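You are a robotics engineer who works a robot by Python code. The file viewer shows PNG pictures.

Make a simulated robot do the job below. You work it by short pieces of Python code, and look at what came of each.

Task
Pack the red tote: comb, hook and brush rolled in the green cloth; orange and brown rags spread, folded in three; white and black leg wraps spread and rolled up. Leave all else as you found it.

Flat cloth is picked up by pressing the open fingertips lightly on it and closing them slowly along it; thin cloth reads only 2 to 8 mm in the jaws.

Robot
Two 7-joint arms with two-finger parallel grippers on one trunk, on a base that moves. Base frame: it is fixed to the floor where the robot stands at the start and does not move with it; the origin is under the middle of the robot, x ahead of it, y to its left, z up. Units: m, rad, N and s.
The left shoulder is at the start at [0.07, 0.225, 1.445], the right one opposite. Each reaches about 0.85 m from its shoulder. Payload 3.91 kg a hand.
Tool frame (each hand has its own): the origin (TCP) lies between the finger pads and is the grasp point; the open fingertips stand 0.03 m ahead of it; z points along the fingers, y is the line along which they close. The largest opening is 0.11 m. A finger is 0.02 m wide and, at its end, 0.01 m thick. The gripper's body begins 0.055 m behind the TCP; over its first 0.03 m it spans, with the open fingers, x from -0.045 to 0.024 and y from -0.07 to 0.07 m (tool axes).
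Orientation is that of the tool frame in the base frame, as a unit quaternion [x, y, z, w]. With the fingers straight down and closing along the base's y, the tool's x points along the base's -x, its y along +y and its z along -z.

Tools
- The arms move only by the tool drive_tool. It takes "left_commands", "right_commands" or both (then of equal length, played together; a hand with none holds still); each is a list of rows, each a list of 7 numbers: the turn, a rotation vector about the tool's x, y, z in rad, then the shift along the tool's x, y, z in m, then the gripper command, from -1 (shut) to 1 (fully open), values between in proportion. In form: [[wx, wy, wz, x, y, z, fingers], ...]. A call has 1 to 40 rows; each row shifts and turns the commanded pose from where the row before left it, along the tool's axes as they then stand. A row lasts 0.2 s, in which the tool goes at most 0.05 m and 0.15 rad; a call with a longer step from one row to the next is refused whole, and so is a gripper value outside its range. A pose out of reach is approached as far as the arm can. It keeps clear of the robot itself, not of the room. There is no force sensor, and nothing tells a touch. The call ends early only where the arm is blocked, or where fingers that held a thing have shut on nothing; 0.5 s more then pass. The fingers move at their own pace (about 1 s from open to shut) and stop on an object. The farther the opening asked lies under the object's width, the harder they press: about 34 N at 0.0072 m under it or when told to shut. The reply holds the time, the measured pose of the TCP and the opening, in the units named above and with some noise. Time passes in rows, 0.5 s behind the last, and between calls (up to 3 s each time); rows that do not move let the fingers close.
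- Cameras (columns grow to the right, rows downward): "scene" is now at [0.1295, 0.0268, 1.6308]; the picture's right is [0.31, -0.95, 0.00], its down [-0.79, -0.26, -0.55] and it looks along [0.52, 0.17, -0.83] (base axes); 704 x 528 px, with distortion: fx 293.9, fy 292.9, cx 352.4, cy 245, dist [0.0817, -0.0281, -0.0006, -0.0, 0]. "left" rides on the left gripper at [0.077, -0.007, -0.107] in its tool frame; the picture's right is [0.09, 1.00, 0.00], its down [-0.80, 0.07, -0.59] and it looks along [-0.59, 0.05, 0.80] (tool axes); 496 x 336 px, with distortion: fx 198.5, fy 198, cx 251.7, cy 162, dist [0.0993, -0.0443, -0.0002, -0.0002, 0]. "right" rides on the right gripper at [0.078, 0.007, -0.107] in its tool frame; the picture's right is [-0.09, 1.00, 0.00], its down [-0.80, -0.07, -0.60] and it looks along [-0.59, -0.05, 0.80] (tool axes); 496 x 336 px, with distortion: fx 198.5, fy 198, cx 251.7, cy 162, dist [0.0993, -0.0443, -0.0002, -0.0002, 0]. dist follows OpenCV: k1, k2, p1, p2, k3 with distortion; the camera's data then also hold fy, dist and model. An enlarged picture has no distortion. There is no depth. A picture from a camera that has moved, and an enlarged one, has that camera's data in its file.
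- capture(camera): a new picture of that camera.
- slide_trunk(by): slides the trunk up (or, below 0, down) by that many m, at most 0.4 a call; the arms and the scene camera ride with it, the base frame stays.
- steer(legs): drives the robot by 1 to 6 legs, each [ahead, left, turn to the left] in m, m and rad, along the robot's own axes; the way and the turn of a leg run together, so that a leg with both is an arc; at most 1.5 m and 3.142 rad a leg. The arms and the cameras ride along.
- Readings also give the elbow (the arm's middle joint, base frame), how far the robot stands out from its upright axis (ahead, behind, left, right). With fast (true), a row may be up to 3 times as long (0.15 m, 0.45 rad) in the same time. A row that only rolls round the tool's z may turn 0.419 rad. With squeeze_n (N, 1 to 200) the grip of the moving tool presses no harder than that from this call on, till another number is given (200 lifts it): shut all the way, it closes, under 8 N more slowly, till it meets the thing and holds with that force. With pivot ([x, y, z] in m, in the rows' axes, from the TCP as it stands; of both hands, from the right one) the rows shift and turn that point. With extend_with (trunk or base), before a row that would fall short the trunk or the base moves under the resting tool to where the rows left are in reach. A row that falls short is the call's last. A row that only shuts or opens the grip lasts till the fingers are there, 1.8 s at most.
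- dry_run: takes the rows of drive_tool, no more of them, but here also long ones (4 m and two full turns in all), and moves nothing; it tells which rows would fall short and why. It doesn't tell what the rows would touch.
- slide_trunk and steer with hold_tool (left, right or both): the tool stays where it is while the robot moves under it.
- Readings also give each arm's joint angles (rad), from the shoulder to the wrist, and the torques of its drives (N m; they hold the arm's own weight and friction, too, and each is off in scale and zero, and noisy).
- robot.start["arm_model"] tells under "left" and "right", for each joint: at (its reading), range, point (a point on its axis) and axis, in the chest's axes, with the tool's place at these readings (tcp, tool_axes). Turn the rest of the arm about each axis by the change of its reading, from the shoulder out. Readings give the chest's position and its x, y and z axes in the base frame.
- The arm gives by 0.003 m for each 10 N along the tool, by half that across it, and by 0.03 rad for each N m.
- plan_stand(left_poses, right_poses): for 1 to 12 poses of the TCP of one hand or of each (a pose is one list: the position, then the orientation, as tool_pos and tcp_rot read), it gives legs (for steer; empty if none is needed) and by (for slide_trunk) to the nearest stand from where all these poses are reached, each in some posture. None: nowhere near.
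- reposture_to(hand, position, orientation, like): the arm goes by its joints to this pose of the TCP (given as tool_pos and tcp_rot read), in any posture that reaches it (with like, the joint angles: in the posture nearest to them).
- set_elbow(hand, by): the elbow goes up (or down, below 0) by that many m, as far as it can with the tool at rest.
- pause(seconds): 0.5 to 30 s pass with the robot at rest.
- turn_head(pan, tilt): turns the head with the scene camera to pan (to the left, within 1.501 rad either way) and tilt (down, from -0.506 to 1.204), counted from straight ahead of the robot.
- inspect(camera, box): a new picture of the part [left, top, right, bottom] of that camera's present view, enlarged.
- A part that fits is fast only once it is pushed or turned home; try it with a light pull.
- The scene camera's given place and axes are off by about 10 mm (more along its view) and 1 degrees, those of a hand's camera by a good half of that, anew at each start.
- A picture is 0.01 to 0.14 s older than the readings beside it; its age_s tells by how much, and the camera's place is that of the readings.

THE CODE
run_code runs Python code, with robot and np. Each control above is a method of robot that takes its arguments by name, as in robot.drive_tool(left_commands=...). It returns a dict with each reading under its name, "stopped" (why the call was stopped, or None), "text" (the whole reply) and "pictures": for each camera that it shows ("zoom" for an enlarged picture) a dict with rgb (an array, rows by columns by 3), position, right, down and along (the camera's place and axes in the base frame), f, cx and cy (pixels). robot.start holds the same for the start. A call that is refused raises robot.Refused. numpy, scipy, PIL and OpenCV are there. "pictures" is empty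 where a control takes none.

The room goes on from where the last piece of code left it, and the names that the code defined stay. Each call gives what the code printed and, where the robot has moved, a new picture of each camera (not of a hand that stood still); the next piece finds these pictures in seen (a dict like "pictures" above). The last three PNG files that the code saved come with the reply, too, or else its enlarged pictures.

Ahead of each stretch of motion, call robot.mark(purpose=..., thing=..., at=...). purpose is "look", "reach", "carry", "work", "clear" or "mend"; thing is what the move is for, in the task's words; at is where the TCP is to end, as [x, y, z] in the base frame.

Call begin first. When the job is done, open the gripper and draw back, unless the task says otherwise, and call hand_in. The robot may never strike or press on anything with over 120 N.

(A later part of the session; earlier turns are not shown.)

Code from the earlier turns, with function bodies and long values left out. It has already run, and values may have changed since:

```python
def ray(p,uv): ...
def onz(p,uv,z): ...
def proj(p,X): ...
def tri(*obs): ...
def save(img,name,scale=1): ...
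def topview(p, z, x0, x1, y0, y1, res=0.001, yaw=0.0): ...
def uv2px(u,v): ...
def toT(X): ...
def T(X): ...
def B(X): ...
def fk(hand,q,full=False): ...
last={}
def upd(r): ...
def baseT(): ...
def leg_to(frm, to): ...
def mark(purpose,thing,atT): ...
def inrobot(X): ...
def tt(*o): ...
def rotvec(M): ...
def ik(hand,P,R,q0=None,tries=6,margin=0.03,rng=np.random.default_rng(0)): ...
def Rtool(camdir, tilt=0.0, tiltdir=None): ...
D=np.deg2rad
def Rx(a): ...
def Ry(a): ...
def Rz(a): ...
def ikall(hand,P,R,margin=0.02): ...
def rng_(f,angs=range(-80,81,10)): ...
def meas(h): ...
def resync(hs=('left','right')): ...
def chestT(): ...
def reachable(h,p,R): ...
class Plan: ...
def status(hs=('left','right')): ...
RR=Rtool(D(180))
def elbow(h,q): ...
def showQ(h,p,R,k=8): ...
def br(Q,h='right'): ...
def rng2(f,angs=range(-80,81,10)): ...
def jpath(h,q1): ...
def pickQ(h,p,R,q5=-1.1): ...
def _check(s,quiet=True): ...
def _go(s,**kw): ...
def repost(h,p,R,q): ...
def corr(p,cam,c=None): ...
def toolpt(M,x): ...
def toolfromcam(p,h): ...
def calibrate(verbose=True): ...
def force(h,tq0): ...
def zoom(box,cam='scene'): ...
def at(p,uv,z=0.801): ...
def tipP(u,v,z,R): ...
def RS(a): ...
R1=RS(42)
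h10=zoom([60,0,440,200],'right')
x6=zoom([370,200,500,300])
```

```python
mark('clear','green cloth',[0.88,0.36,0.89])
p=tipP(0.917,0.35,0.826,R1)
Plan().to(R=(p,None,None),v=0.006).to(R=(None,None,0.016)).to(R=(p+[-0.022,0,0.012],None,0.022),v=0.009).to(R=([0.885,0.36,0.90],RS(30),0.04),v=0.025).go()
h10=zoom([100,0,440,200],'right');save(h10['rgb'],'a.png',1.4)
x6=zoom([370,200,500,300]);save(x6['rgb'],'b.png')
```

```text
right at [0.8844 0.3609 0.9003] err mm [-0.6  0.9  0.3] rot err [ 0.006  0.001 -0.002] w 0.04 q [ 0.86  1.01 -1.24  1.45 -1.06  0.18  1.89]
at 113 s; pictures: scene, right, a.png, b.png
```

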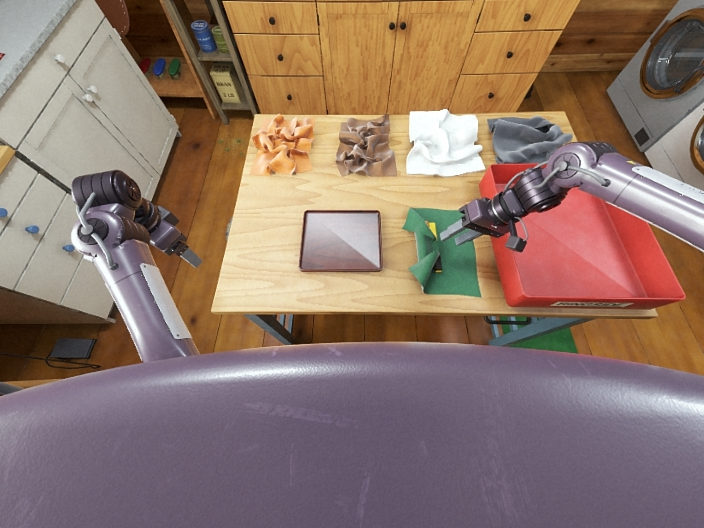

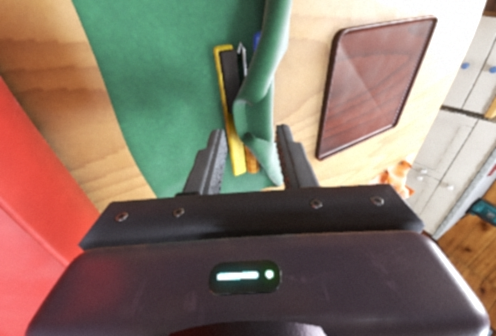

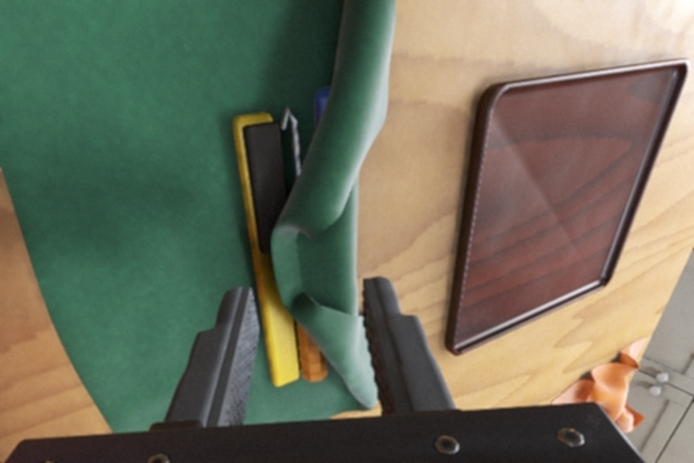

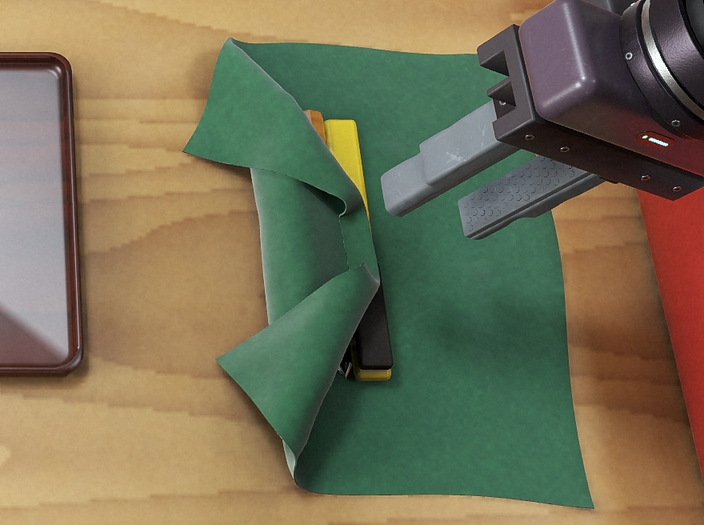

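```python
print([at(x6,(218,360),z) for z in(.803,.815,.825)],[at(x6,(182,152),z) for z in(.803,.815,.825)])
mark('mend','green cloth',[1.025,0.352,0.87])
Plan().to(R=([1.025,0.352,0.875],RR,0.10),via={'right':[[0.96,0.355,0.91]]},ease=True).go()
h11=zoom([90,10,410,200],'right');save(h11['rgb'],'a.png',1.5)
```

```text
[array([0.9934, 0.4061, 0.803 ]), array([0.9958, 0.411 , 0.815 ]), array([0.9978, 0.415 , 0.825 ])] [array([1.001 , 0.2859, 0.803 ]), array([1.0033, 0.2928, 0.815 ]), array([1.0052, 0.2986, 0.825 ])]
right at [1.0245 0.3526 0.8746] err mm [-0.5  0.6 -0.4] rot err [ 0.002  0.004 -0.   ] w 0.1001 q [ 1.18  0.46 -1.68  1.38 -1.23 -0.3   0.9 ]
at 117 s; pictures: scene, right, a.png
```

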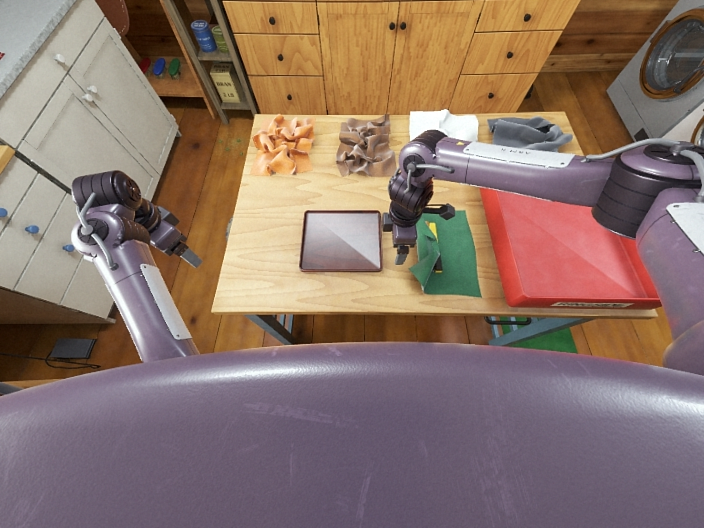

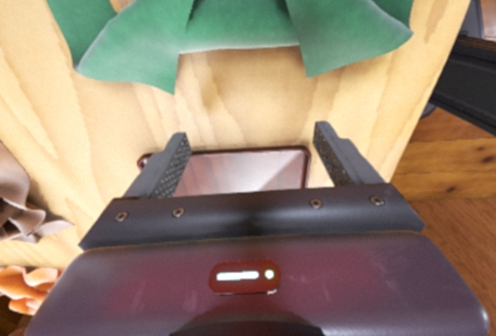

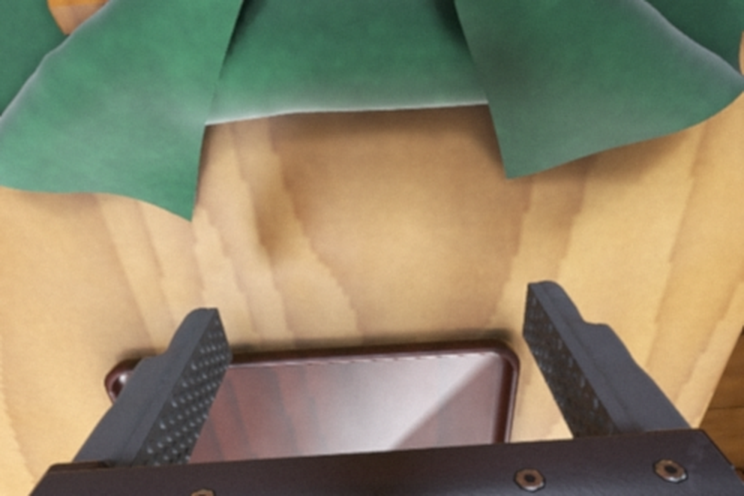

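```python
print('near tip',tt((x6,(218,360)),(h11,(508/1.5,179/1.5))))
print('far tip',tt((x6,(182,152)),(h11,(191/1.5,221/1.5))))
print('near side',tt((x6,(290,450)),(corr(seen['right'],'right'),(413,35))))
print('far side',tt((x6,(230,39)),(corr(seen['right'],'right'),(75,68))))
print('hem',tt((x6,(347,268)),(h10,(312/1.4,236/1.4))),tt((x6,(341,216)),(h10,(296/1.4,294/1.4))))
print('rear',[at(h11,uv,.815) for uv in[(140,83),(320,69)]])
```

```text
near tip (array([0.9933, 0.4051, 0.8012]), [0.0004, 0.0004])
far tip (array([1.    , 0.2834, 0.7979]), [0.0004, 0.0004])
near side (array([0.9681, 0.4627, 0.8285]), [0.0011, 0.0011])
far side (array([0.9703, 0.22  , 0.8112]), [0.0006, 0.0006])
hem (array([0.9295, 0.3678, 0.8275]), [0.0001, 0.0001]) (array([0.9244, 0.3318, 0.813 ]), [0.0008, 0.0008])
rear [array([0.9655, 0.3061, 0.815 ]), array([0.9668, 0.3911, 0.815 ])]
at 117 s; pictures: none, as the robot has not moved
```

```python
mark('mend','green cloth',[0.885,0.347,0.85])
pl=Plan().to(R=([1.02,0.347,0.8302],None,0.11),v=0.015).hold(1)
for u,z in [(0.992,0.8302),(0.984,0.842),(0.977,0.861),(0.93,0.861),(0.905,0.855),(0.885,0.85)]:
    pl.to(R=([u,0.347,z],None,None),v=0.009)
pl.go()
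h11=zoom([60,0,440,200],'right');save(h11['rgb'],'a.png',1.3)
x6=zoom([370,200,500,300]);save(x6['rgb'],'b.png')
```

```text
right at [0.8848 0.3475 0.8499] err mm [-0.2  0.5 -0.1] rot err [ 0.002 -0.002 -0.   ] w 0.11 q [ 1.15  0.75 -1.72  1.39 -1.09 -0.22  0.6 ]
at 123 s; pictures: scene, right, a.png, b.png
```

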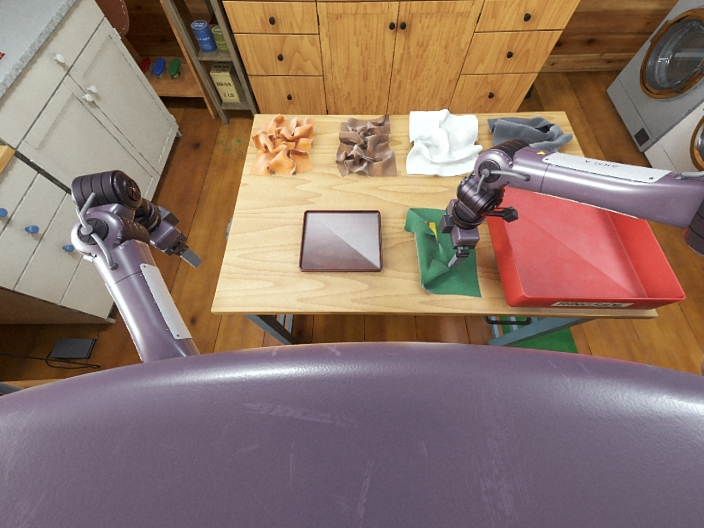

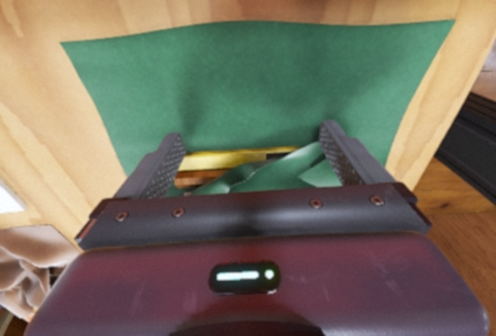

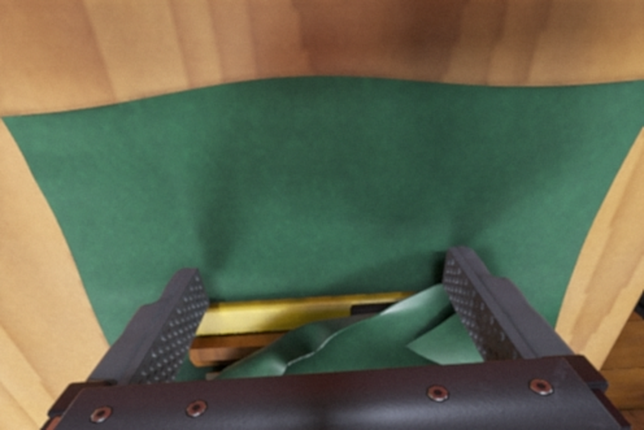

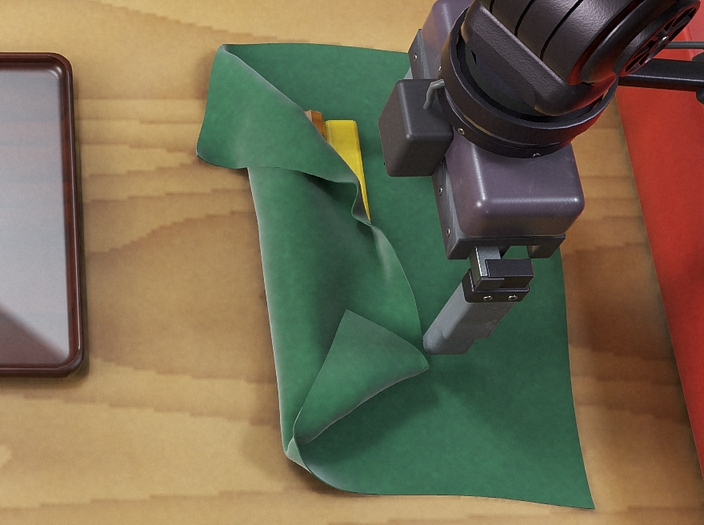

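```python
def Rdir(camdir,du=0,dv=0):
    # fingers down, leaning so that they point du degrees toward +u and dv degrees toward +v
    t=np.array([np.tan(D(du)),np.tan(D(dv))]);return Rtool(D(camdir),np.arctan(np.linalg.norm(t)),np.arctan2(t[1],t[0]))
mark('mend','green cloth',[0.986,0.283,0.83])
Plan().to(R=([0.888,0.345,0.875],None,0.09),v=0.025).to(R=([0.986,0.283,0.865],None,0.042),via={'right':[[0.90,0.34,0.895],[0.98,0.285,0.895]]},v=0.03).go()
h11=zoom([120,0,440,200],'right');save(h11['rgb'],'a.png',1.4)
```

```text
right at [0.9866 0.2831 0.8645] err mm [ 0.6  0.1 -0.5] rot err [ 0.003  0.006 -0.002] w 0.0486 q [ 1.21  0.38 -1.7   1.05 -1.18 -0.16  0.66]
at 126 s; pictures: scene, right, a.png
```

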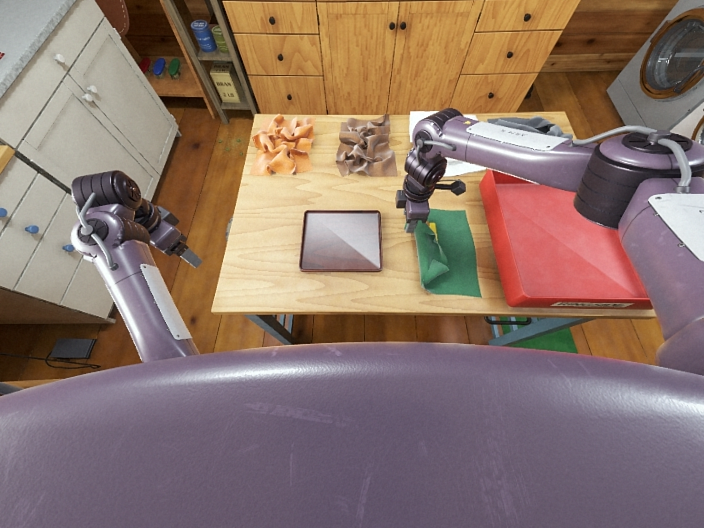

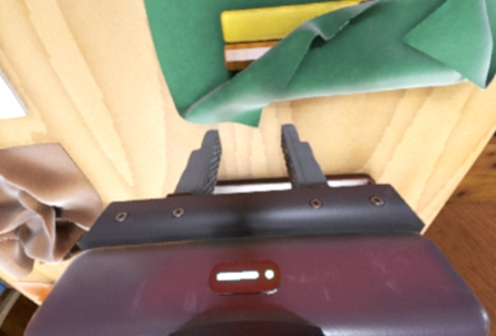

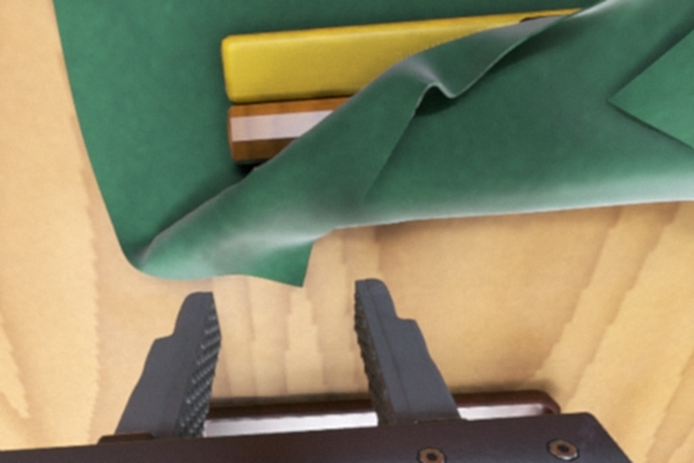

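```python
print('far tip',at(h11,(303/1.4,287/1.4),.802),'edge',at(h11,(315/1.4,240/1.4),.815),at(h11,(250/1.4,274/1.4),.805),at(h11,(150/1.4,277/1.4),.805))
print('near tip',tt((x6,(346,310)),(h11,(609/1.4,101/1.4))))
print('brush end',at(h11,(222/1.4,70/1.4),.81),'hook end',at(h11,(228/1.4,135/1.4),.815), 'rear',at(h11,(500/1.4,212/1.4),.82))
```

```text
far tip [0.9936 0.2898 0.802 ] edge [0.9686 0.2954 0.815 ] [0.9844 0.2685 0.805 ] [0.9822 0.2275 0.805 ]
near tip (array([0.9311, 0.3864, 0.8189]), [0.0004, 0.0004])
brush end [0.9141 0.2697 0.81  ] hook end [0.9314 0.2693 0.815 ] rear [0.9623 0.3592 0.82  ]
at 126 s; pictures: none, as the robot has not moved
```

```python
mark('mend','green cloth',[0.98,0.28,0.8298])
Plan().to(R=([0.98,0.281,0.8298],None,0.04),v=0.009).hold(1).to(R=([0.98,0.277,0.8298],None,0.0),n=7).hold(3).go(squeeze_n=25)
if last['right_width']>0.0008:
    Plan().to(R=([0.965,0.262,0.885],Rdir(150,12,-8),None),via={'right':[[0.98,0.274,0.87]]},v=0.013).go()
h11=zoom([120,0,440,200],'right');save(h11['rgb'],'a.png',1.4)
x6=zoom([370,185,500,300]);save(x6['rgb'],'b.png')
```

```text
right at [0.9807 0.2765 0.8312] err mm [ 0.7 -0.5  1.4] rot err [0.001 0.004 0.004] w 0.0021 q [ 1.16  0.32 -1.73  0.89 -1.1  -0.13  0.58]
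right at [0.9654 0.2619 0.8848] err mm [ 0.4 -0.1 -0.2] rot err [-0.002 -0.001 -0.001] w 0.0021 q [ 1.12  0.62 -1.51  1.23 -1.01 -0.16  1.03]
at 132 s; pictures: scene, right, a.png, b.png
```

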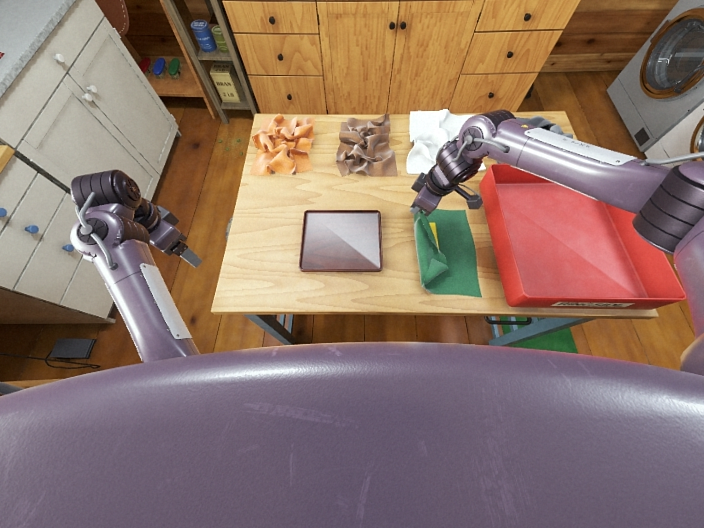

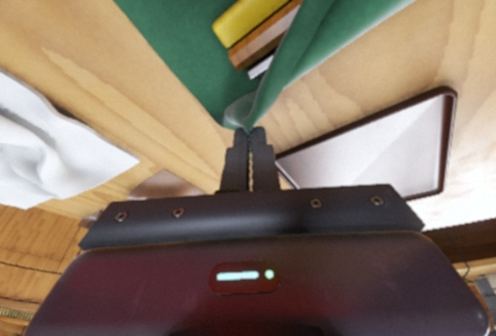

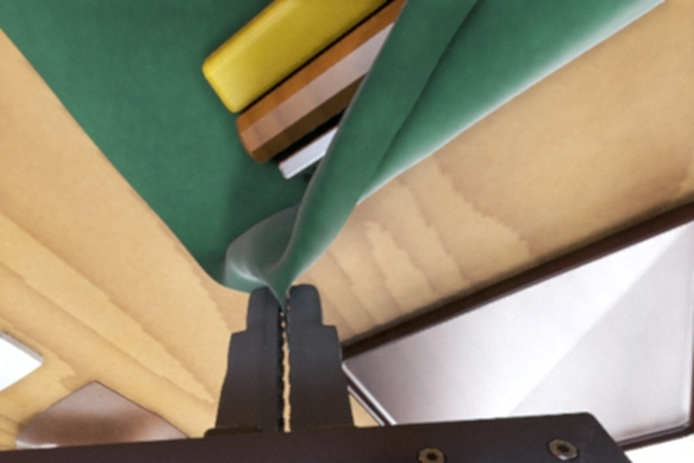

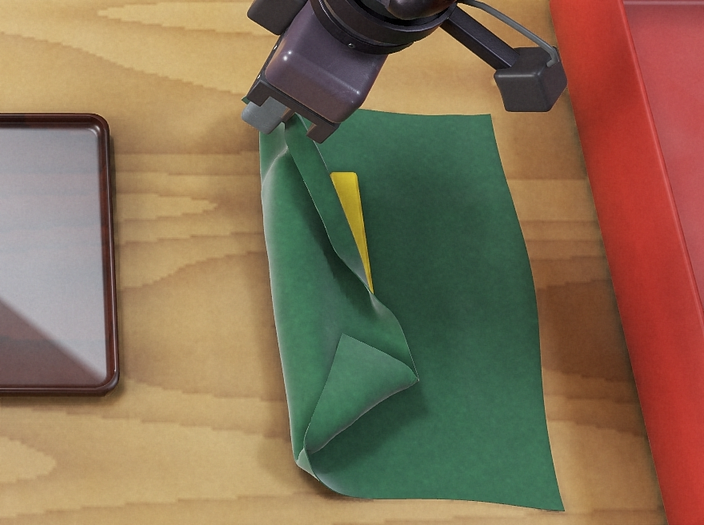

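```python
R1=Rdir(95,35,-14);p=tipP(0.897,0.243,0.812,R1)
mark('mend','green cloth',p)
pl=Plan().to(R=(p,R1,None),via={'right':[[0.905,0.25,0.885]]},v=0.012).to(R=(None,None,0.016)).to(R=(p+[-0.02,0.0,0.008],None,0.022),v=0.009).to(R=([0.865,0.27,0.885],Rdir(95,28,-10),0.035),v=0.025)
pl.go()
x6=zoom([370,185,500,300]);save(x6['rgb'],'b.png')
```

```text
right at [0.8643 0.2699 0.8849] err mm [-0.7 -0.1 -0.1] rot err [-0.003  0.002 -0.001] w 0.0351 q [ 0.88  0.83 -1.16  1.11 -1.03  0.12  1.59]
at 135 s; pictures: scene, right, b.png
```

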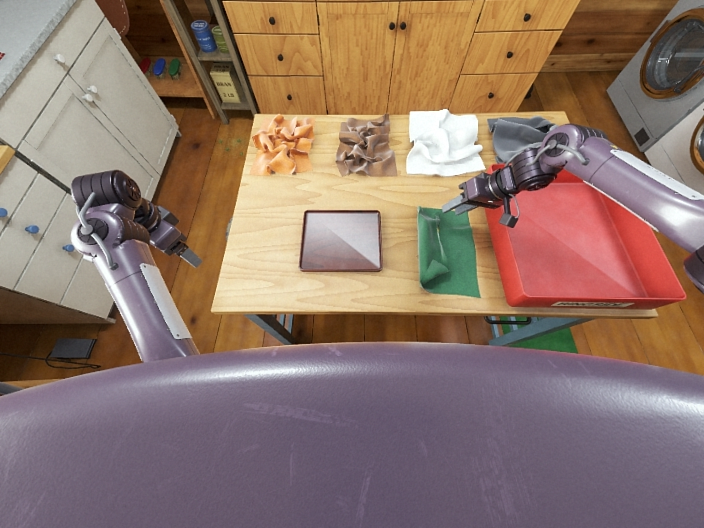

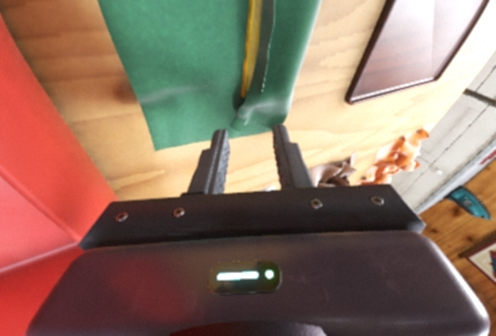

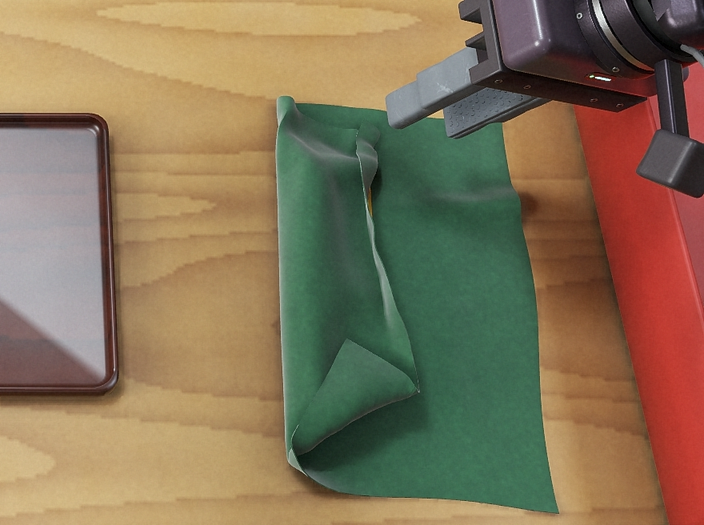

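```python
print(at(x6,(346,339),.819),at(x6,(418,390),.812),at(x6,(295,455),.815))
mark('mend','green cloth',[0.885,0.495,0.838])
R1=Rdir(110)
pl=Plan().to(R=([0.934,0.397,0.862],R1,0.0),via={'right':[[0.91,0.36,0.895]]},v=0.03).to(R=([0.934,0.399,0.8495],None,None),v=0.007)
for u,v,z in [(0.923,0.42,0.8475),(0.911,0.442,0.839),(0.896,0.47,0.8355),(0.884,0.497,0.8355)]:
    pl.to(R=([u,v,z],None,None),v=0.009)
pl.to(R=([0.885,0.50,0.88],None,0.04),v=0.02)
pl.go()
x6=zoom([370,185,500,300]);save(x6['rgb'],'b.png')
```

```text
[0.9313 0.3877 0.819 ] [0.8929 0.4167 0.812 ] [0.9675 0.4553 0.815 ]
right at [0.8844 0.5011 0.8799] err mm [-0.6  1.1 -0.1] rot err [-0.001 -0.001 -0.001] w 0.0403 q [ 0.74  1.11 -1.35  2.   -1.19 -0.53  1.96]
at 141 s; pictures: scene, right, b.png
```

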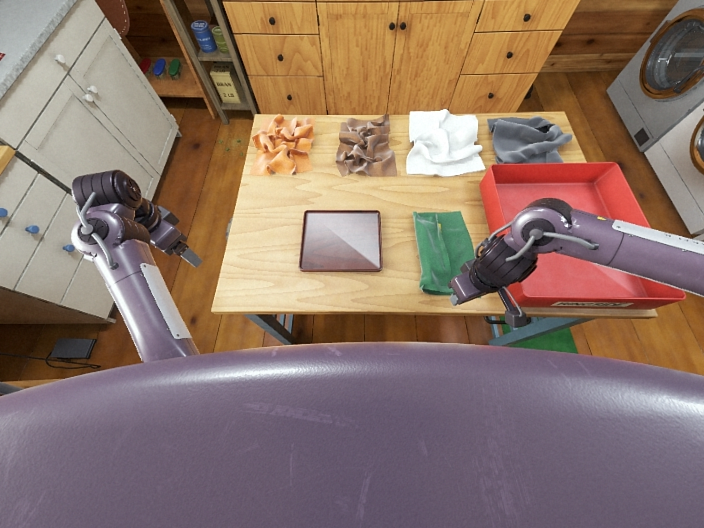

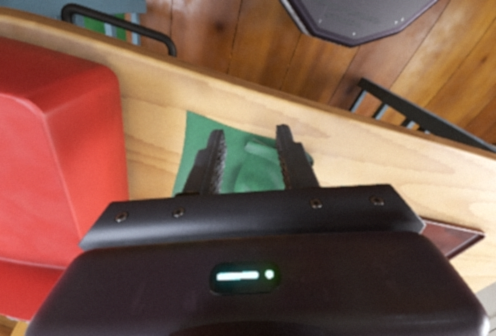

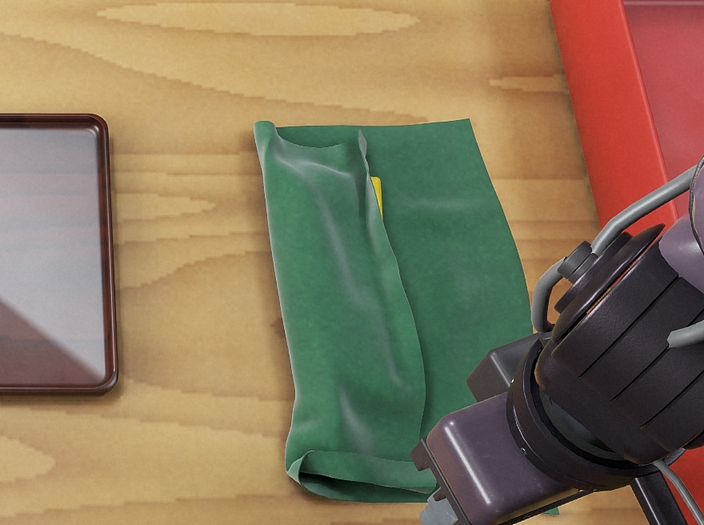

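```python
print('rear',[at(x6,uv,.815) for uv in[(266,200),(278,280),(292,370)]],'flap edge',[at(x6,uv,.81) for uv in[(384,220),(402,285),(424,380)]],'brush',at(x6,(382,180),.81),'tail',[at(x6,uv) for uv in[(470,119),(522,270),(558,513)]])
R1=Rdir(88)
mark('reach','green cloth',[0.928,0.357,0.833])
Plan().to(R=([0.928,0.357,0.868],R1,0.095),via={'right':[[0.91,0.42,0.89]]},v=0.03).go()
h12=zoom([110,0,390,200],'right');save(h12['rgb'],'a.png',1.4)
```

```text
rear [array([0.9659, 0.2933, 0.815 ]), array([0.9646, 0.3475, 0.815 ]), array([0.963 , 0.4047, 0.815 ])] flap edge [array([0.8949, 0.3054, 0.81  ]), array([0.8908, 0.3493, 0.81  ]), array([0.8875, 0.4098, 0.81  ])] brush [0.892  0.2773 0.81  ] tail [array([0.8265, 0.2277, 0.801 ]), array([0.8143, 0.3359, 0.801 ]), array([0.8235, 0.4858, 0.801 ])]
right at [0.9281 0.3569 0.8686] err mm [ 0.1 -0.1  0.6] rot err [ 0.006  0.005 -0.   ] w 0.0954 q [ 0.92  0.7  -1.3   1.43 -1.32 -0.46  2.22]
at 142 s; pictures: scene, right, a.png
```

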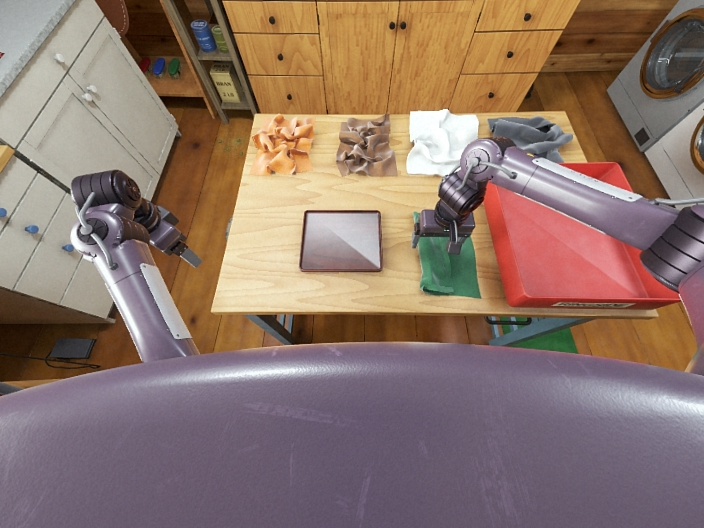

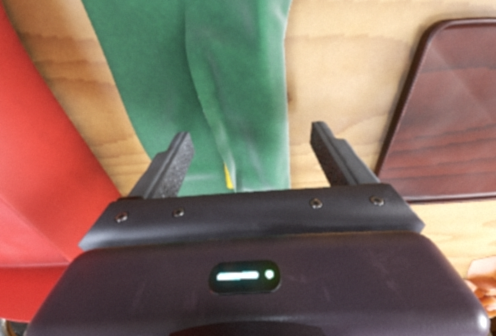

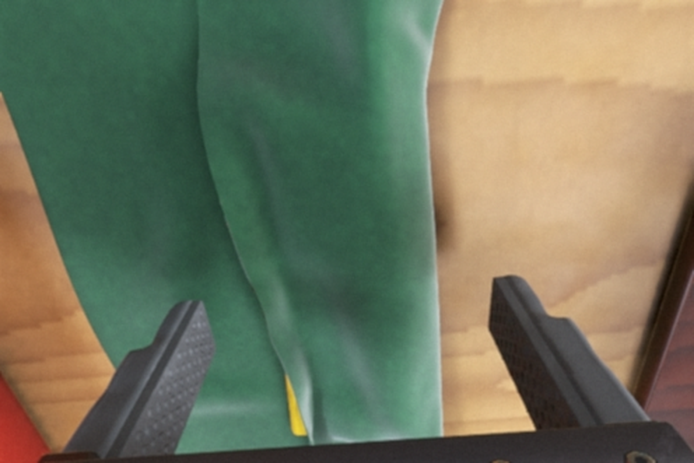

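```python
mark('work','green cloth',[0.944,0.357,0.8345])
Plan().to(R=([0.923,0.357,0.8345],None,0.092),v=0.011).hold(1).to(R=([0.9445,0.357,0.8345],None,0.04),n=11).hold(2).go(squeeze_n=12)
h12=zoom([110,0,390,200],'right');save(h12['rgb'],'a.png',1.4)
x6=zoom([370,185,500,300]);save(x6['rgb'],'b.png')
```

```text
right at [0.9452 0.3576 0.8342] err mm [ 0.7  0.6 -0.3] rot err [ 0.006  0.002 -0.005] w 0.0499 q [ 0.87  0.62 -1.32  1.33 -1.24 -0.49  2.17]
at 147 s; pictures: scene, right, a.png, b.png
```

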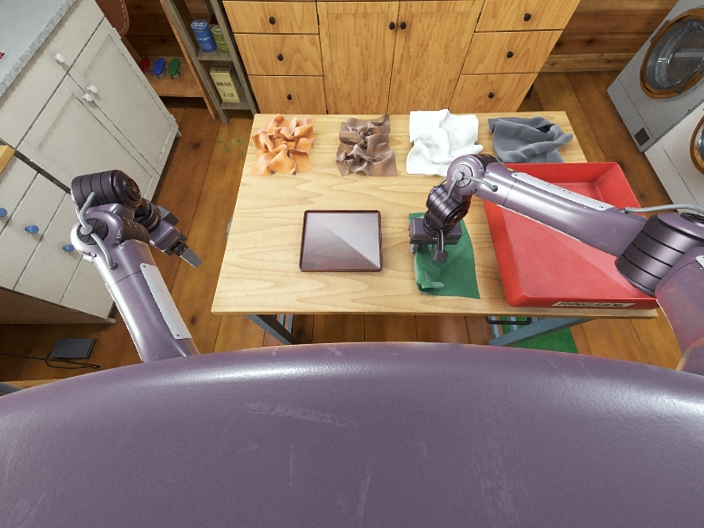

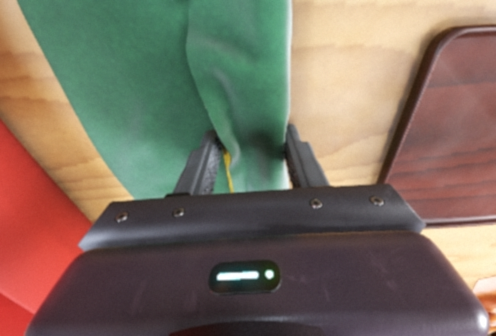

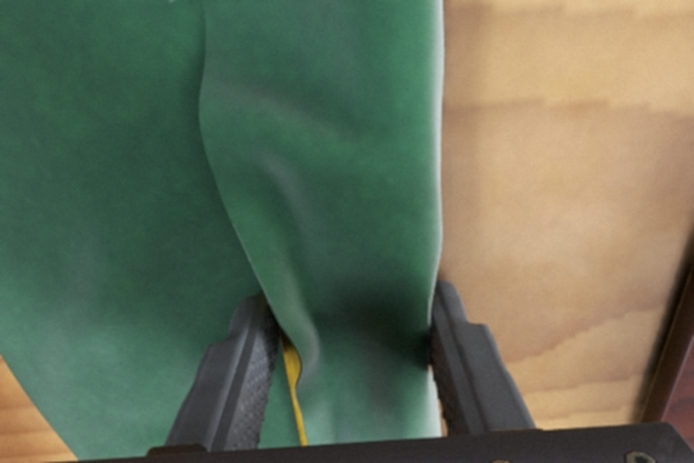

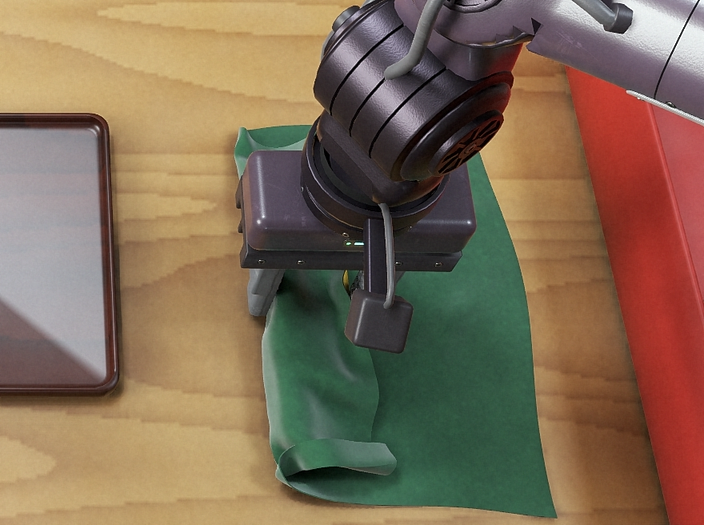

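```python
def reach_from(h,p,R,base,cz):
    C=Rz(base[2]);c=np.array([base[0],base[1],cz])+C@[0.004,0.002,0]
    return ikall(h,C.T@(np.array(p)-c),C.T@R)
def brq(Q,kind):
    if not len(Q): return False
    if kind=='l': return bool(np.any((np.abs(Q[:,2])<1.15)&(Q[:,1]>-0.06)&(np.abs(Q[:,4])<0.9)&(Q[:,5]<-0.3)&(Q[:,5]>-1.95)&(Q[:,3]>0.5)))
    return bool(np.any((Q[:,2]<-1.0)&(Q[:,1]>-0.06)&(Q[:,4]<0)&(Q[:,4]>-1.38)&(Q[:,3]>0.5)))
pathU=[(0.835,0.83),(0.90,0.94),(1.02,0.84)]
for bu in (0.80,0.86,0.92,0.98):
  for hd in (-90,-75,-60):
    base=(bu,0.825,D(hd));s=''
    for h,v,lean,k in(('left',0.46,0,'l'),('left',0.46,0,'h'),('right',0.255,-15,'h')):
        s+=' '+h[0]+k+':'+''.join('#' if brq(reach_from(h,[u,v,z],Rdir(90,0,lean),base,1.345),k) else '.' for u,z in pathU)
    print(bu,hd,s)
```

```text
0.8 -90  ll:### lh:### rh:...
0.8 -75  ll:.## lh:### rh:##.
0.8 -60  ll:... lh:..# rh:###
0.86 -90  ll:### lh:### rh:##.
0.86 -75  ll:.## lh:.## rh:##.
0.86 -60  ll:... lh:..# rh:###
0.92 -90  ll:.## lh:#.# rh:##.
0.92 -75  ll:..# lh:..# rh:###
0.92 -60  ll:... lh:... rh:###
0.98 -90  ll:.## lh:..# rh:##.
0.98 -75  ll:..# lh:..# rh:###
0.98 -60  ll:... lh:... rh:###
at 147 s; pictures: none, as the robot has not moved
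```

```python
pathU=[(0.835,0.83,-8),(0.90,0.93,0),(1.015,0.84,10)]
for cz in(1.345,1.30,1.27):
 for bu in (0.87,0.90,0.93):
  for hd in (-90,-82):
    base=(bu,0.82,D(hd));s=''
    for h,v,lean,k in(('left',0.455,-12,'l'),('right',0.265,-20,'h')):
        s+=' '+h[0]+k+':'+''.join('#' if brq(reach_from(h,[u,v-0.03*np.sin(D(lean)),z],Rdir(90,du if (du<0)==(h=='left') else 0,lean),base,cz),k) else '.' for u,z,du in pathU)
    print(cz,bu,hd,s)
```

```text
1.345 0.87 -90  ll:### rh:##.
1.345 0.87 -82  ll:### rh:###
1.345 0.9 -90  ll:### rh:##.
1.345 0.9 -82  ll:### rh:###
1.345 0.93 -90  ll:### rh:###
1.345 0.93 -82  ll:### rh:###
1.3 0.87 -90  ll:### rh:##.
1.3 0.87 -82  ll:### rh:###
1.3 0.9 -90  ll:### rh:###
1.3 0.9 -82  ll:### rh:###
1.3 0.93 -90  ll:### rh:###
1.3 0.93 -82  ll:### rh:###
1.27 0.87 -90  ll:### rh:##.
1.27 0.87 -82  ll:### rh:###
1.27 0.9 -90  ll:### rh:###
1.27 0.9 -82  ll:### rh:###
1.27 0.93 -90  ll:### rh:###
1.27 0.93 -82  ll:### rh:###
at 147 s; pictures: none, as the robot has not moved
```

```python
mark('reach','green cloth',[0.838,0.247,0.83])
RFar=Rdir(90,0,-12)
Plan().to(R=([0.942,0.357,0.8345],None,0.066),n=2).hold(1).to(R=([0.94,0.355,0.872],None,None),v=0.02).to(R=(tipP(0.838,0.247,0.835,RFar),RFar,0.036),via={'right':[[0.90,0.31,0.89]]},v=0.03).go(squeeze_n=25)
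r=upd(robot.steer(legs=[[0.0,-0.208,0]],hold_tool='right'));print(r['text'][-200:]);resync();print(baseT());status()
x7=zoom([250,190,420,315]);save(x7['rgb'],'a.png')
```

```text
right at [0.8386 0.2538 0.8646] err mm [0.6 0.5 0.3] rot err [ 0.002 -0.001 -0.002] w 0.0377 q [ 0.96  0.74 -1.29  1.15 -1.02 -0.39  1.79]
.311]
stands out: [0.6, 0.26, 0.46, 0.37]
chest position: [0.6932, 1.0283, 1.3451]
chest axes: [[0.2565, -0.9665, -0.004], [0.9665, 0.2565, -0.0007], [0.0017, -0.0037, 1.0]]
head pan, tilt: [0.0, 1.1]
[ 0.9264  0.8246 -1.566 ]
left at [1.3249 0.3979 0.9319] err mm [0. 0. 0.] rot err [0. 0. 0.] w 0.092 q [ 0.11 -0.04  0.56  1.76 -0.32 -1.85 -0.81]
right at [0.842  0.2533 0.8639] err mm [0. 0. 0.] rot err [0. 0. 0.] w 0.0377 q [ 1.    0.3  -1.33  1.04 -1.1  -0.6   2.07]
at 155 s; pictures: scene, right, left, a.png
```

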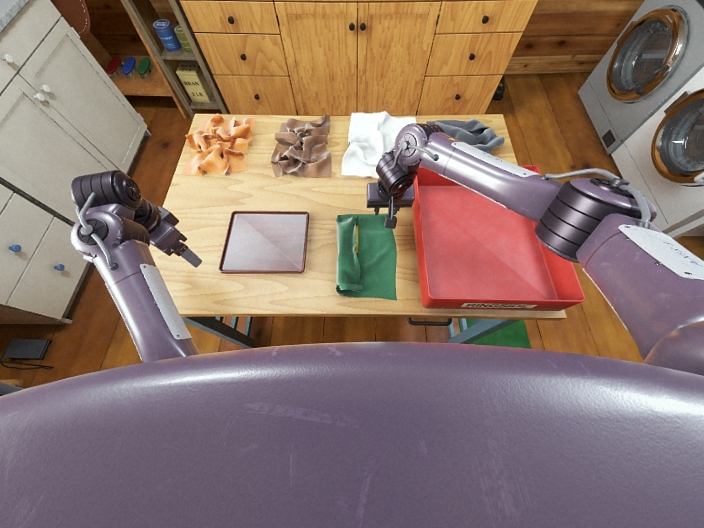

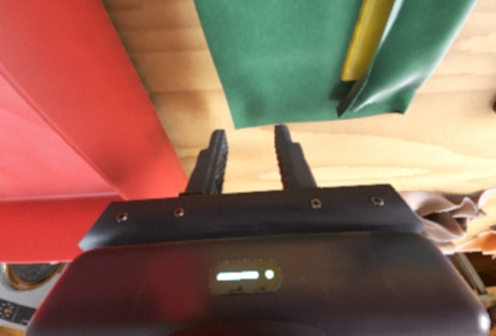

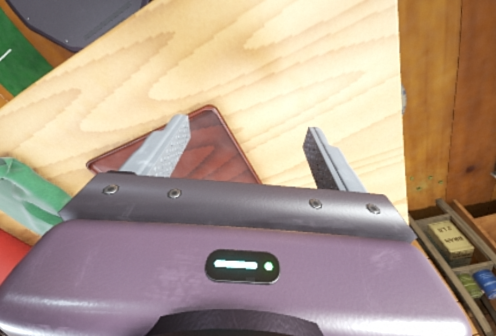

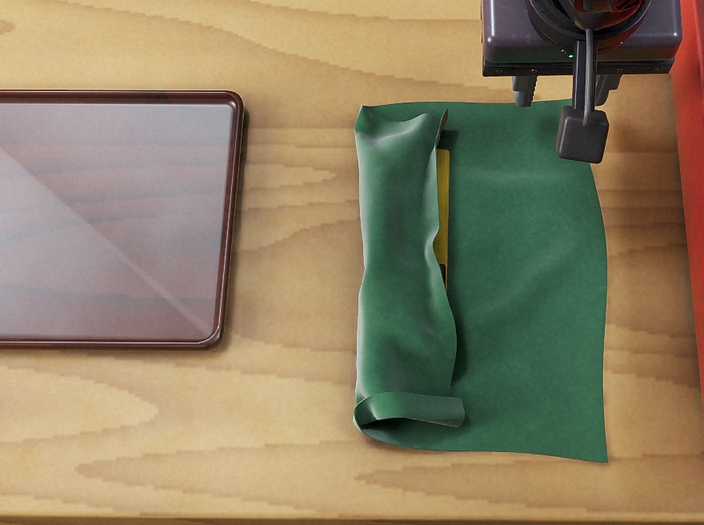

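```python
hr=corr(seen['right'],'right')
print('far corner',at(hr,(234,129)),at(hr,(226,100)),'near',at(x7,(608,463)),at(x7,(604,420)),'mid',at(x7,(607,260)),'brush',at(x7,(449,200),.81),at(hr,(357,79),.81),'rear',at(x7,(360,200),.815),at(x7,(357,350),.815))
RNear=Rdir(90,0,-12)
showQ('left',tipP(0.838,0.466,0.802,RNear),RNear)
pl=Plan().to(L=(tipP(0.838,0.466,0.835,RNear),RNear,0.036),via={'left':[[1.1,0.44,0.93],[0.86,0.47,0.92]]},ease=True).check()
```

```text
far corner [0.8252 0.2315 0.801 ] [0.8231 0.2632 0.801 ] near [0.8251 0.4894 0.801 ] [0.8255 0.4626 0.801 ] mid [0.8155 0.3547 0.801 ] brush [0.9174 0.3142 0.81  ] [0.9245 0.2754 0.81  ] rear [0.9756 0.3162 0.815 ] [0.9759 0.4209 0.815 ]
[ 0.12 -0.03 -1.1   1.44  0.6  -1.4   0.51] [ 0.113  0.195 -0.295]
[ 0.16  0.02 -1.1   1.48  0.25 -1.43  0.84] [ 0.124  0.213 -0.294]
[ 0.05 -0.17 -1.03  1.36  1.   -1.3   0.03] [ 0.092  0.156 -0.291]
[ 0.28  0.06 -1.06  1.45 -0.54 -1.41  1.58] [ 0.158  0.223 -0.286]
[ 0.35  0.05 -1.08  1.41 -0.79 -1.37  1.85] [ 0.178  0.22  -0.278]
[ 0.55  0.03 -1.25  1.33 -1.12 -1.21  2.33] [ 0.229  0.214 -0.252]
[ 0.82 -0.   -1.58  1.31 -1.2  -0.92  2.69] [ 0.286  0.203 -0.204]
[ 1.42 -0.34 -2.36  1.39 -0.87 -0.23 -2.93] [ 0.339  0.111 -0.056]
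left hand would fall short: row 8, 9, 10, 11, 12, 13, 14, 15 (row 8: the arm would meet the robot's body; short by 0.034 m and 0.035 rad; another posture of the arm reaches the last pose; with extend_with the robot looks for a place from which the rows are in reach)
Traceback (most recent call last):
  File "code61", line 6, in <module>
    pl=Plan().to(L=(tipP(0.838,0.466,0.835,RNear),RNear,0.036),via={'left':[[1.1,0.44,0.93],[0.86,0.47,0.92]]},ease=True).check()
  File "code22", line 6, in _check
    print(r['text'][:1200]);raise RuntimeError('dry run fails; nothing moved')
                            ^^^^^^^^^^^^^^^^^^^^^^^^^^^^^^^^^^^^^^^^^^^^^^^^^^
RuntimeError: dry run fails; nothing moved
at 155 s; pictures: scene
```

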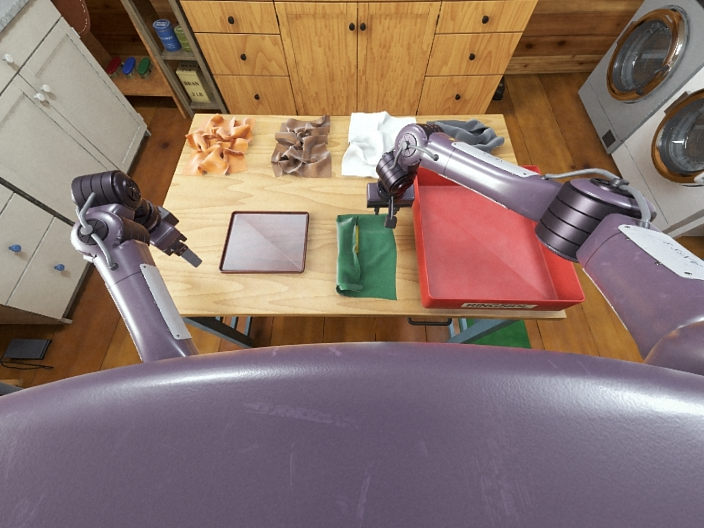

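```python
for lean,du in((-20,0),(-28,0),(-20,-10)):
    RNear=Rdir(90,du,lean);print(lean,du);Q=showQ('left',tipP(0.838,0.466,0.835,RNear),RNear,10)
```

```text
-20 0
[ 0.13 -0.07 -1.25  1.48  1.17 -1.32  0.08] [ 0.113  0.184 -0.294]
[ 0.2  -0.   -1.31  1.51  1.   -1.39  0.3 ] [ 0.13   0.204 -0.292]
[-0.01 -0.21 -1.07  1.44  1.29 -1.13 -0.24] [ 0.072  0.144 -0.289]
[-0.06 -0.25 -1.01  1.44  1.29 -1.07 -0.3 ] [ 0.061  0.133 -0.286]
[ 0.32  0.15 -1.26  1.62 -0.13 -1.46  1.38] [ 0.167  0.249 -0.282]
[ 0.36  0.14 -1.22  1.59 -0.5  -1.45  1.72] [ 0.18   0.246 -0.277]
[ 0.45  0.1  -1.23  1.53 -0.9  -1.41  2.12] [ 0.203  0.234 -0.267]
[ 0.6   0.06 -1.35  1.47 -1.2  -1.29  2.53] [ 0.241  0.22  -0.244]
[ 0.85  0.01 -1.61  1.44 -1.29 -1.05  2.87] [ 0.291  0.205 -0.198]
[ 1.49 -0.37 -2.34  1.52 -0.96 -0.37 -2.78] [ 0.338  0.1   -0.034]
-28 0
[ 0.07 -0.07 -1.27  1.48  1.23 -1.12  0.04] [ 0.093  0.183 -0.296]
[-0.04 -0.14 -1.16  1.48  1.24 -1.   -0.1 ] [ 0.064  0.164 -0.294]
[ 0.27  0.05 -1.48  1.52  1.06 -1.32  0.43] [ 0.149  0.219 -0.288]
[ 0.36  0.11 -1.55  1.57  0.82 -1.39  0.73] [ 0.172  0.238 -0.28 ]
[-0.27 -0.33 -0.89  1.5   1.16 -0.73 -0.37] [ 0.005  0.112 -0.272]
[ 0.47  0.19 -1.53  1.63  0.08 -1.44  1.45] [ 0.204  0.261 -0.264]
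[ 0.55  0.17 -1.49  1.61 -0.51 -1.42  1.99] [ 0.224  0.254 -0.253]
[ 0.66  0.1  -1.53  1.54 -0.95 -1.36  2.46] [ 0.251  0.234 -0.236]
[ 0.83  0.01 -1.69  1.49 -1.2  -1.21  2.87] [ 0.287  0.207 -0.203]
[ 1.35 -0.33 -2.26  1.51 -1.11 -0.64 -2.79] [ 0.335  0.111 -0.073]
-20 -10
[-0.02  0.04 -1.05  1.67  0.67 -1.22  0.37] [ 0.07   0.219 -0.3  ]
[ 0.03  0.11 -1.09  1.68  0.51 -1.25  0.58] [ 0.086  0.238 -0.299]
[-0.15 -0.1  -0.93  1.64  0.87 -1.12  0.01] [ 0.036  0.177 -0.295]
[ 0.2   0.22 -1.15  1.71 -0.06 -1.29  1.25] [ 0.134  0.272 -0.288]
[ 0.28  0.24 -1.18  1.7  -0.3  -1.28  1.52] [ 0.156  0.278 -0.281]
[-0.31 -0.33 -0.75  1.62  0.96 -0.94 -0.37] [-0.005  0.113 -0.27 ]
[ 0.56  0.24 -1.37  1.65 -0.8  -1.17  2.19] [ 0.227  0.277 -0.247]
[ 0.77  0.21 -1.57  1.63 -0.93 -1.04  2.53] [ 0.275  0.266 -0.211]
[ 1.06  0.12 -1.86  1.62 -0.95 -0.85  2.87] [ 0.325  0.239 -0.152]
[ 1.62 -0.36 -2.47  1.67 -0.64 -0.42 -2.73] [ 0.343  0.106 -0.001]
at 155 s; pictures: none, as the robot has not moved
```

```python
RNear=Rdir(90,0,-20);pN=tipP(0.838,0.468,0.845,RNear)
Q=reachable('left',pN,RNear);qL=Q[np.argmin(np.linalg.norm(Q-[0.32,0.15,-1.26,1.62,0.0,-1.46,1.3],axis=1))];print(qL)
jp=jpath('left',qL);print(jp)
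assert jp[:,2].min()>0.835
mark('reach','green cloth',pN)
repost('left',pN,RNear,qL);
hl=zoom([120,20,380,200],'left');save(hl['rgb'],'a.png',1.4)
```

```text
[ 0.3093  0.15   -1.2595  1.6495 -0.056  -1.4925  1.3146]
[[ 1.3229  0.4003  0.9038     nan]
 [ 1.2609  0.348   0.918   4.4302]
 [ 1.1905  0.3133  0.9286  8.4243]
 [ 1.1159  0.2971  0.9337 11.9412]
 [ 1.0419  0.2998  0.9318 14.913 ]
 [ 0.973   0.3202  0.9218 17.2814]
 [ 0.9138  0.3567  0.9037 19.0005]
 [ 0.868   0.4067  0.8781 20.039 ]
 [ 0.8391  0.467   0.8462 20.3834]]
left at [0.8366 0.4778 0.8736] err mm [-1.4 -0.4  0.4] rot err [ 0.005  0.001 -0.003] w 0.092 q [ 0.3   0.14 -1.26  1.65 -0.05 -1.5   1.31]
at 158 s; pictures: scene, left, a.png
```

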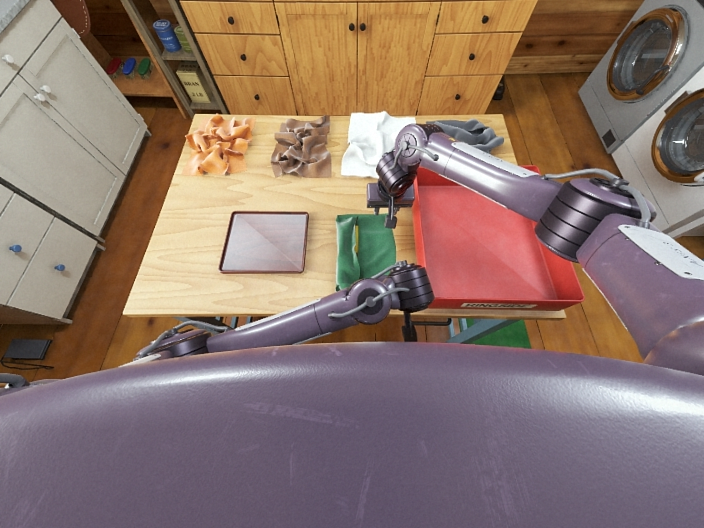

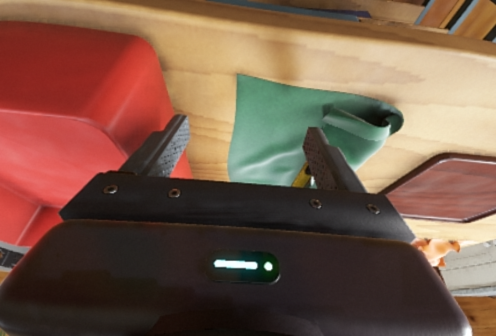

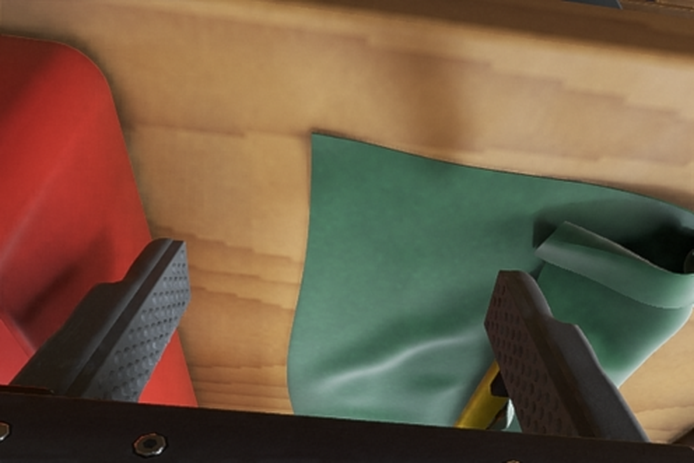

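```python
print(at(hl,(311/1.4,132/1.4)),at(hl,(305/1.4,260/1.4)))
def two(pl,u,z,g=None,vL=0.458,vR=0.243,RL_=None,RR_=None,**kw):
    A=RNear if RL_ is None else RL_;Bq=RFar if RR_ is None else RR_
    return pl.to(L=(tipP(u,vL,z+0.0013,A),A,g),R=(tipP(u,vR,z,Bq),Bq,g),**kw)
def overpath(pl):
    for u,z,a in [(0.856,0.84,0),(0.89,0.88,3),(0.935,0.90,7),(0.975,0.88,10),(0.995,0.845,12),(1.0,0.815,12)]:
        two(pl,u,z,RR_=Rdir(90,a,-12-a*0.7),RL_=Rdir(90,-a*0.8,-20),v=0.016)
    return pl
overpath(two(Plan(),0.84,0.802,0.03)).check()
mark('reach','green cloth',tipP(0.846,0.458,0.803,RNear))
pl=two(Plan(),0.836,0.83,0.032,n=4);two(pl,0.836,0.8019,0.032,v=0.008).hold(1);two(pl,0.846,0.8019,0.0,n=7).hold(3)
pl.go(squeeze_n=25)
hl=zoom([150,60,350,200],'left');save(hl['rgb'],'a.png')
hr=zoom([150,60,350,200],'right');save(hr['rgb'],'b.png')
```

```text
[0.823  0.4886 0.801 ] [0.8217 0.4318 0.801 ]
left at [0.8434 0.4684 0.8337] err mm [-2.6  0.1  2.3] rot err [-0.001  0.006 -0.001] w 0.0021 q [ 0.31  0.15 -1.28  1.54 -0.03 -1.37  1.31]
right at [0.844  0.2492 0.8324] err mm [-2.  -0.1  1.2] rot err [ 0.001 -0.002  0.002] w 0.006 q [ 0.97  0.25 -1.36  0.91 -1.   -0.57  1.98]
at 162 s; pictures: scene, right, left, a.png, b.png
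```

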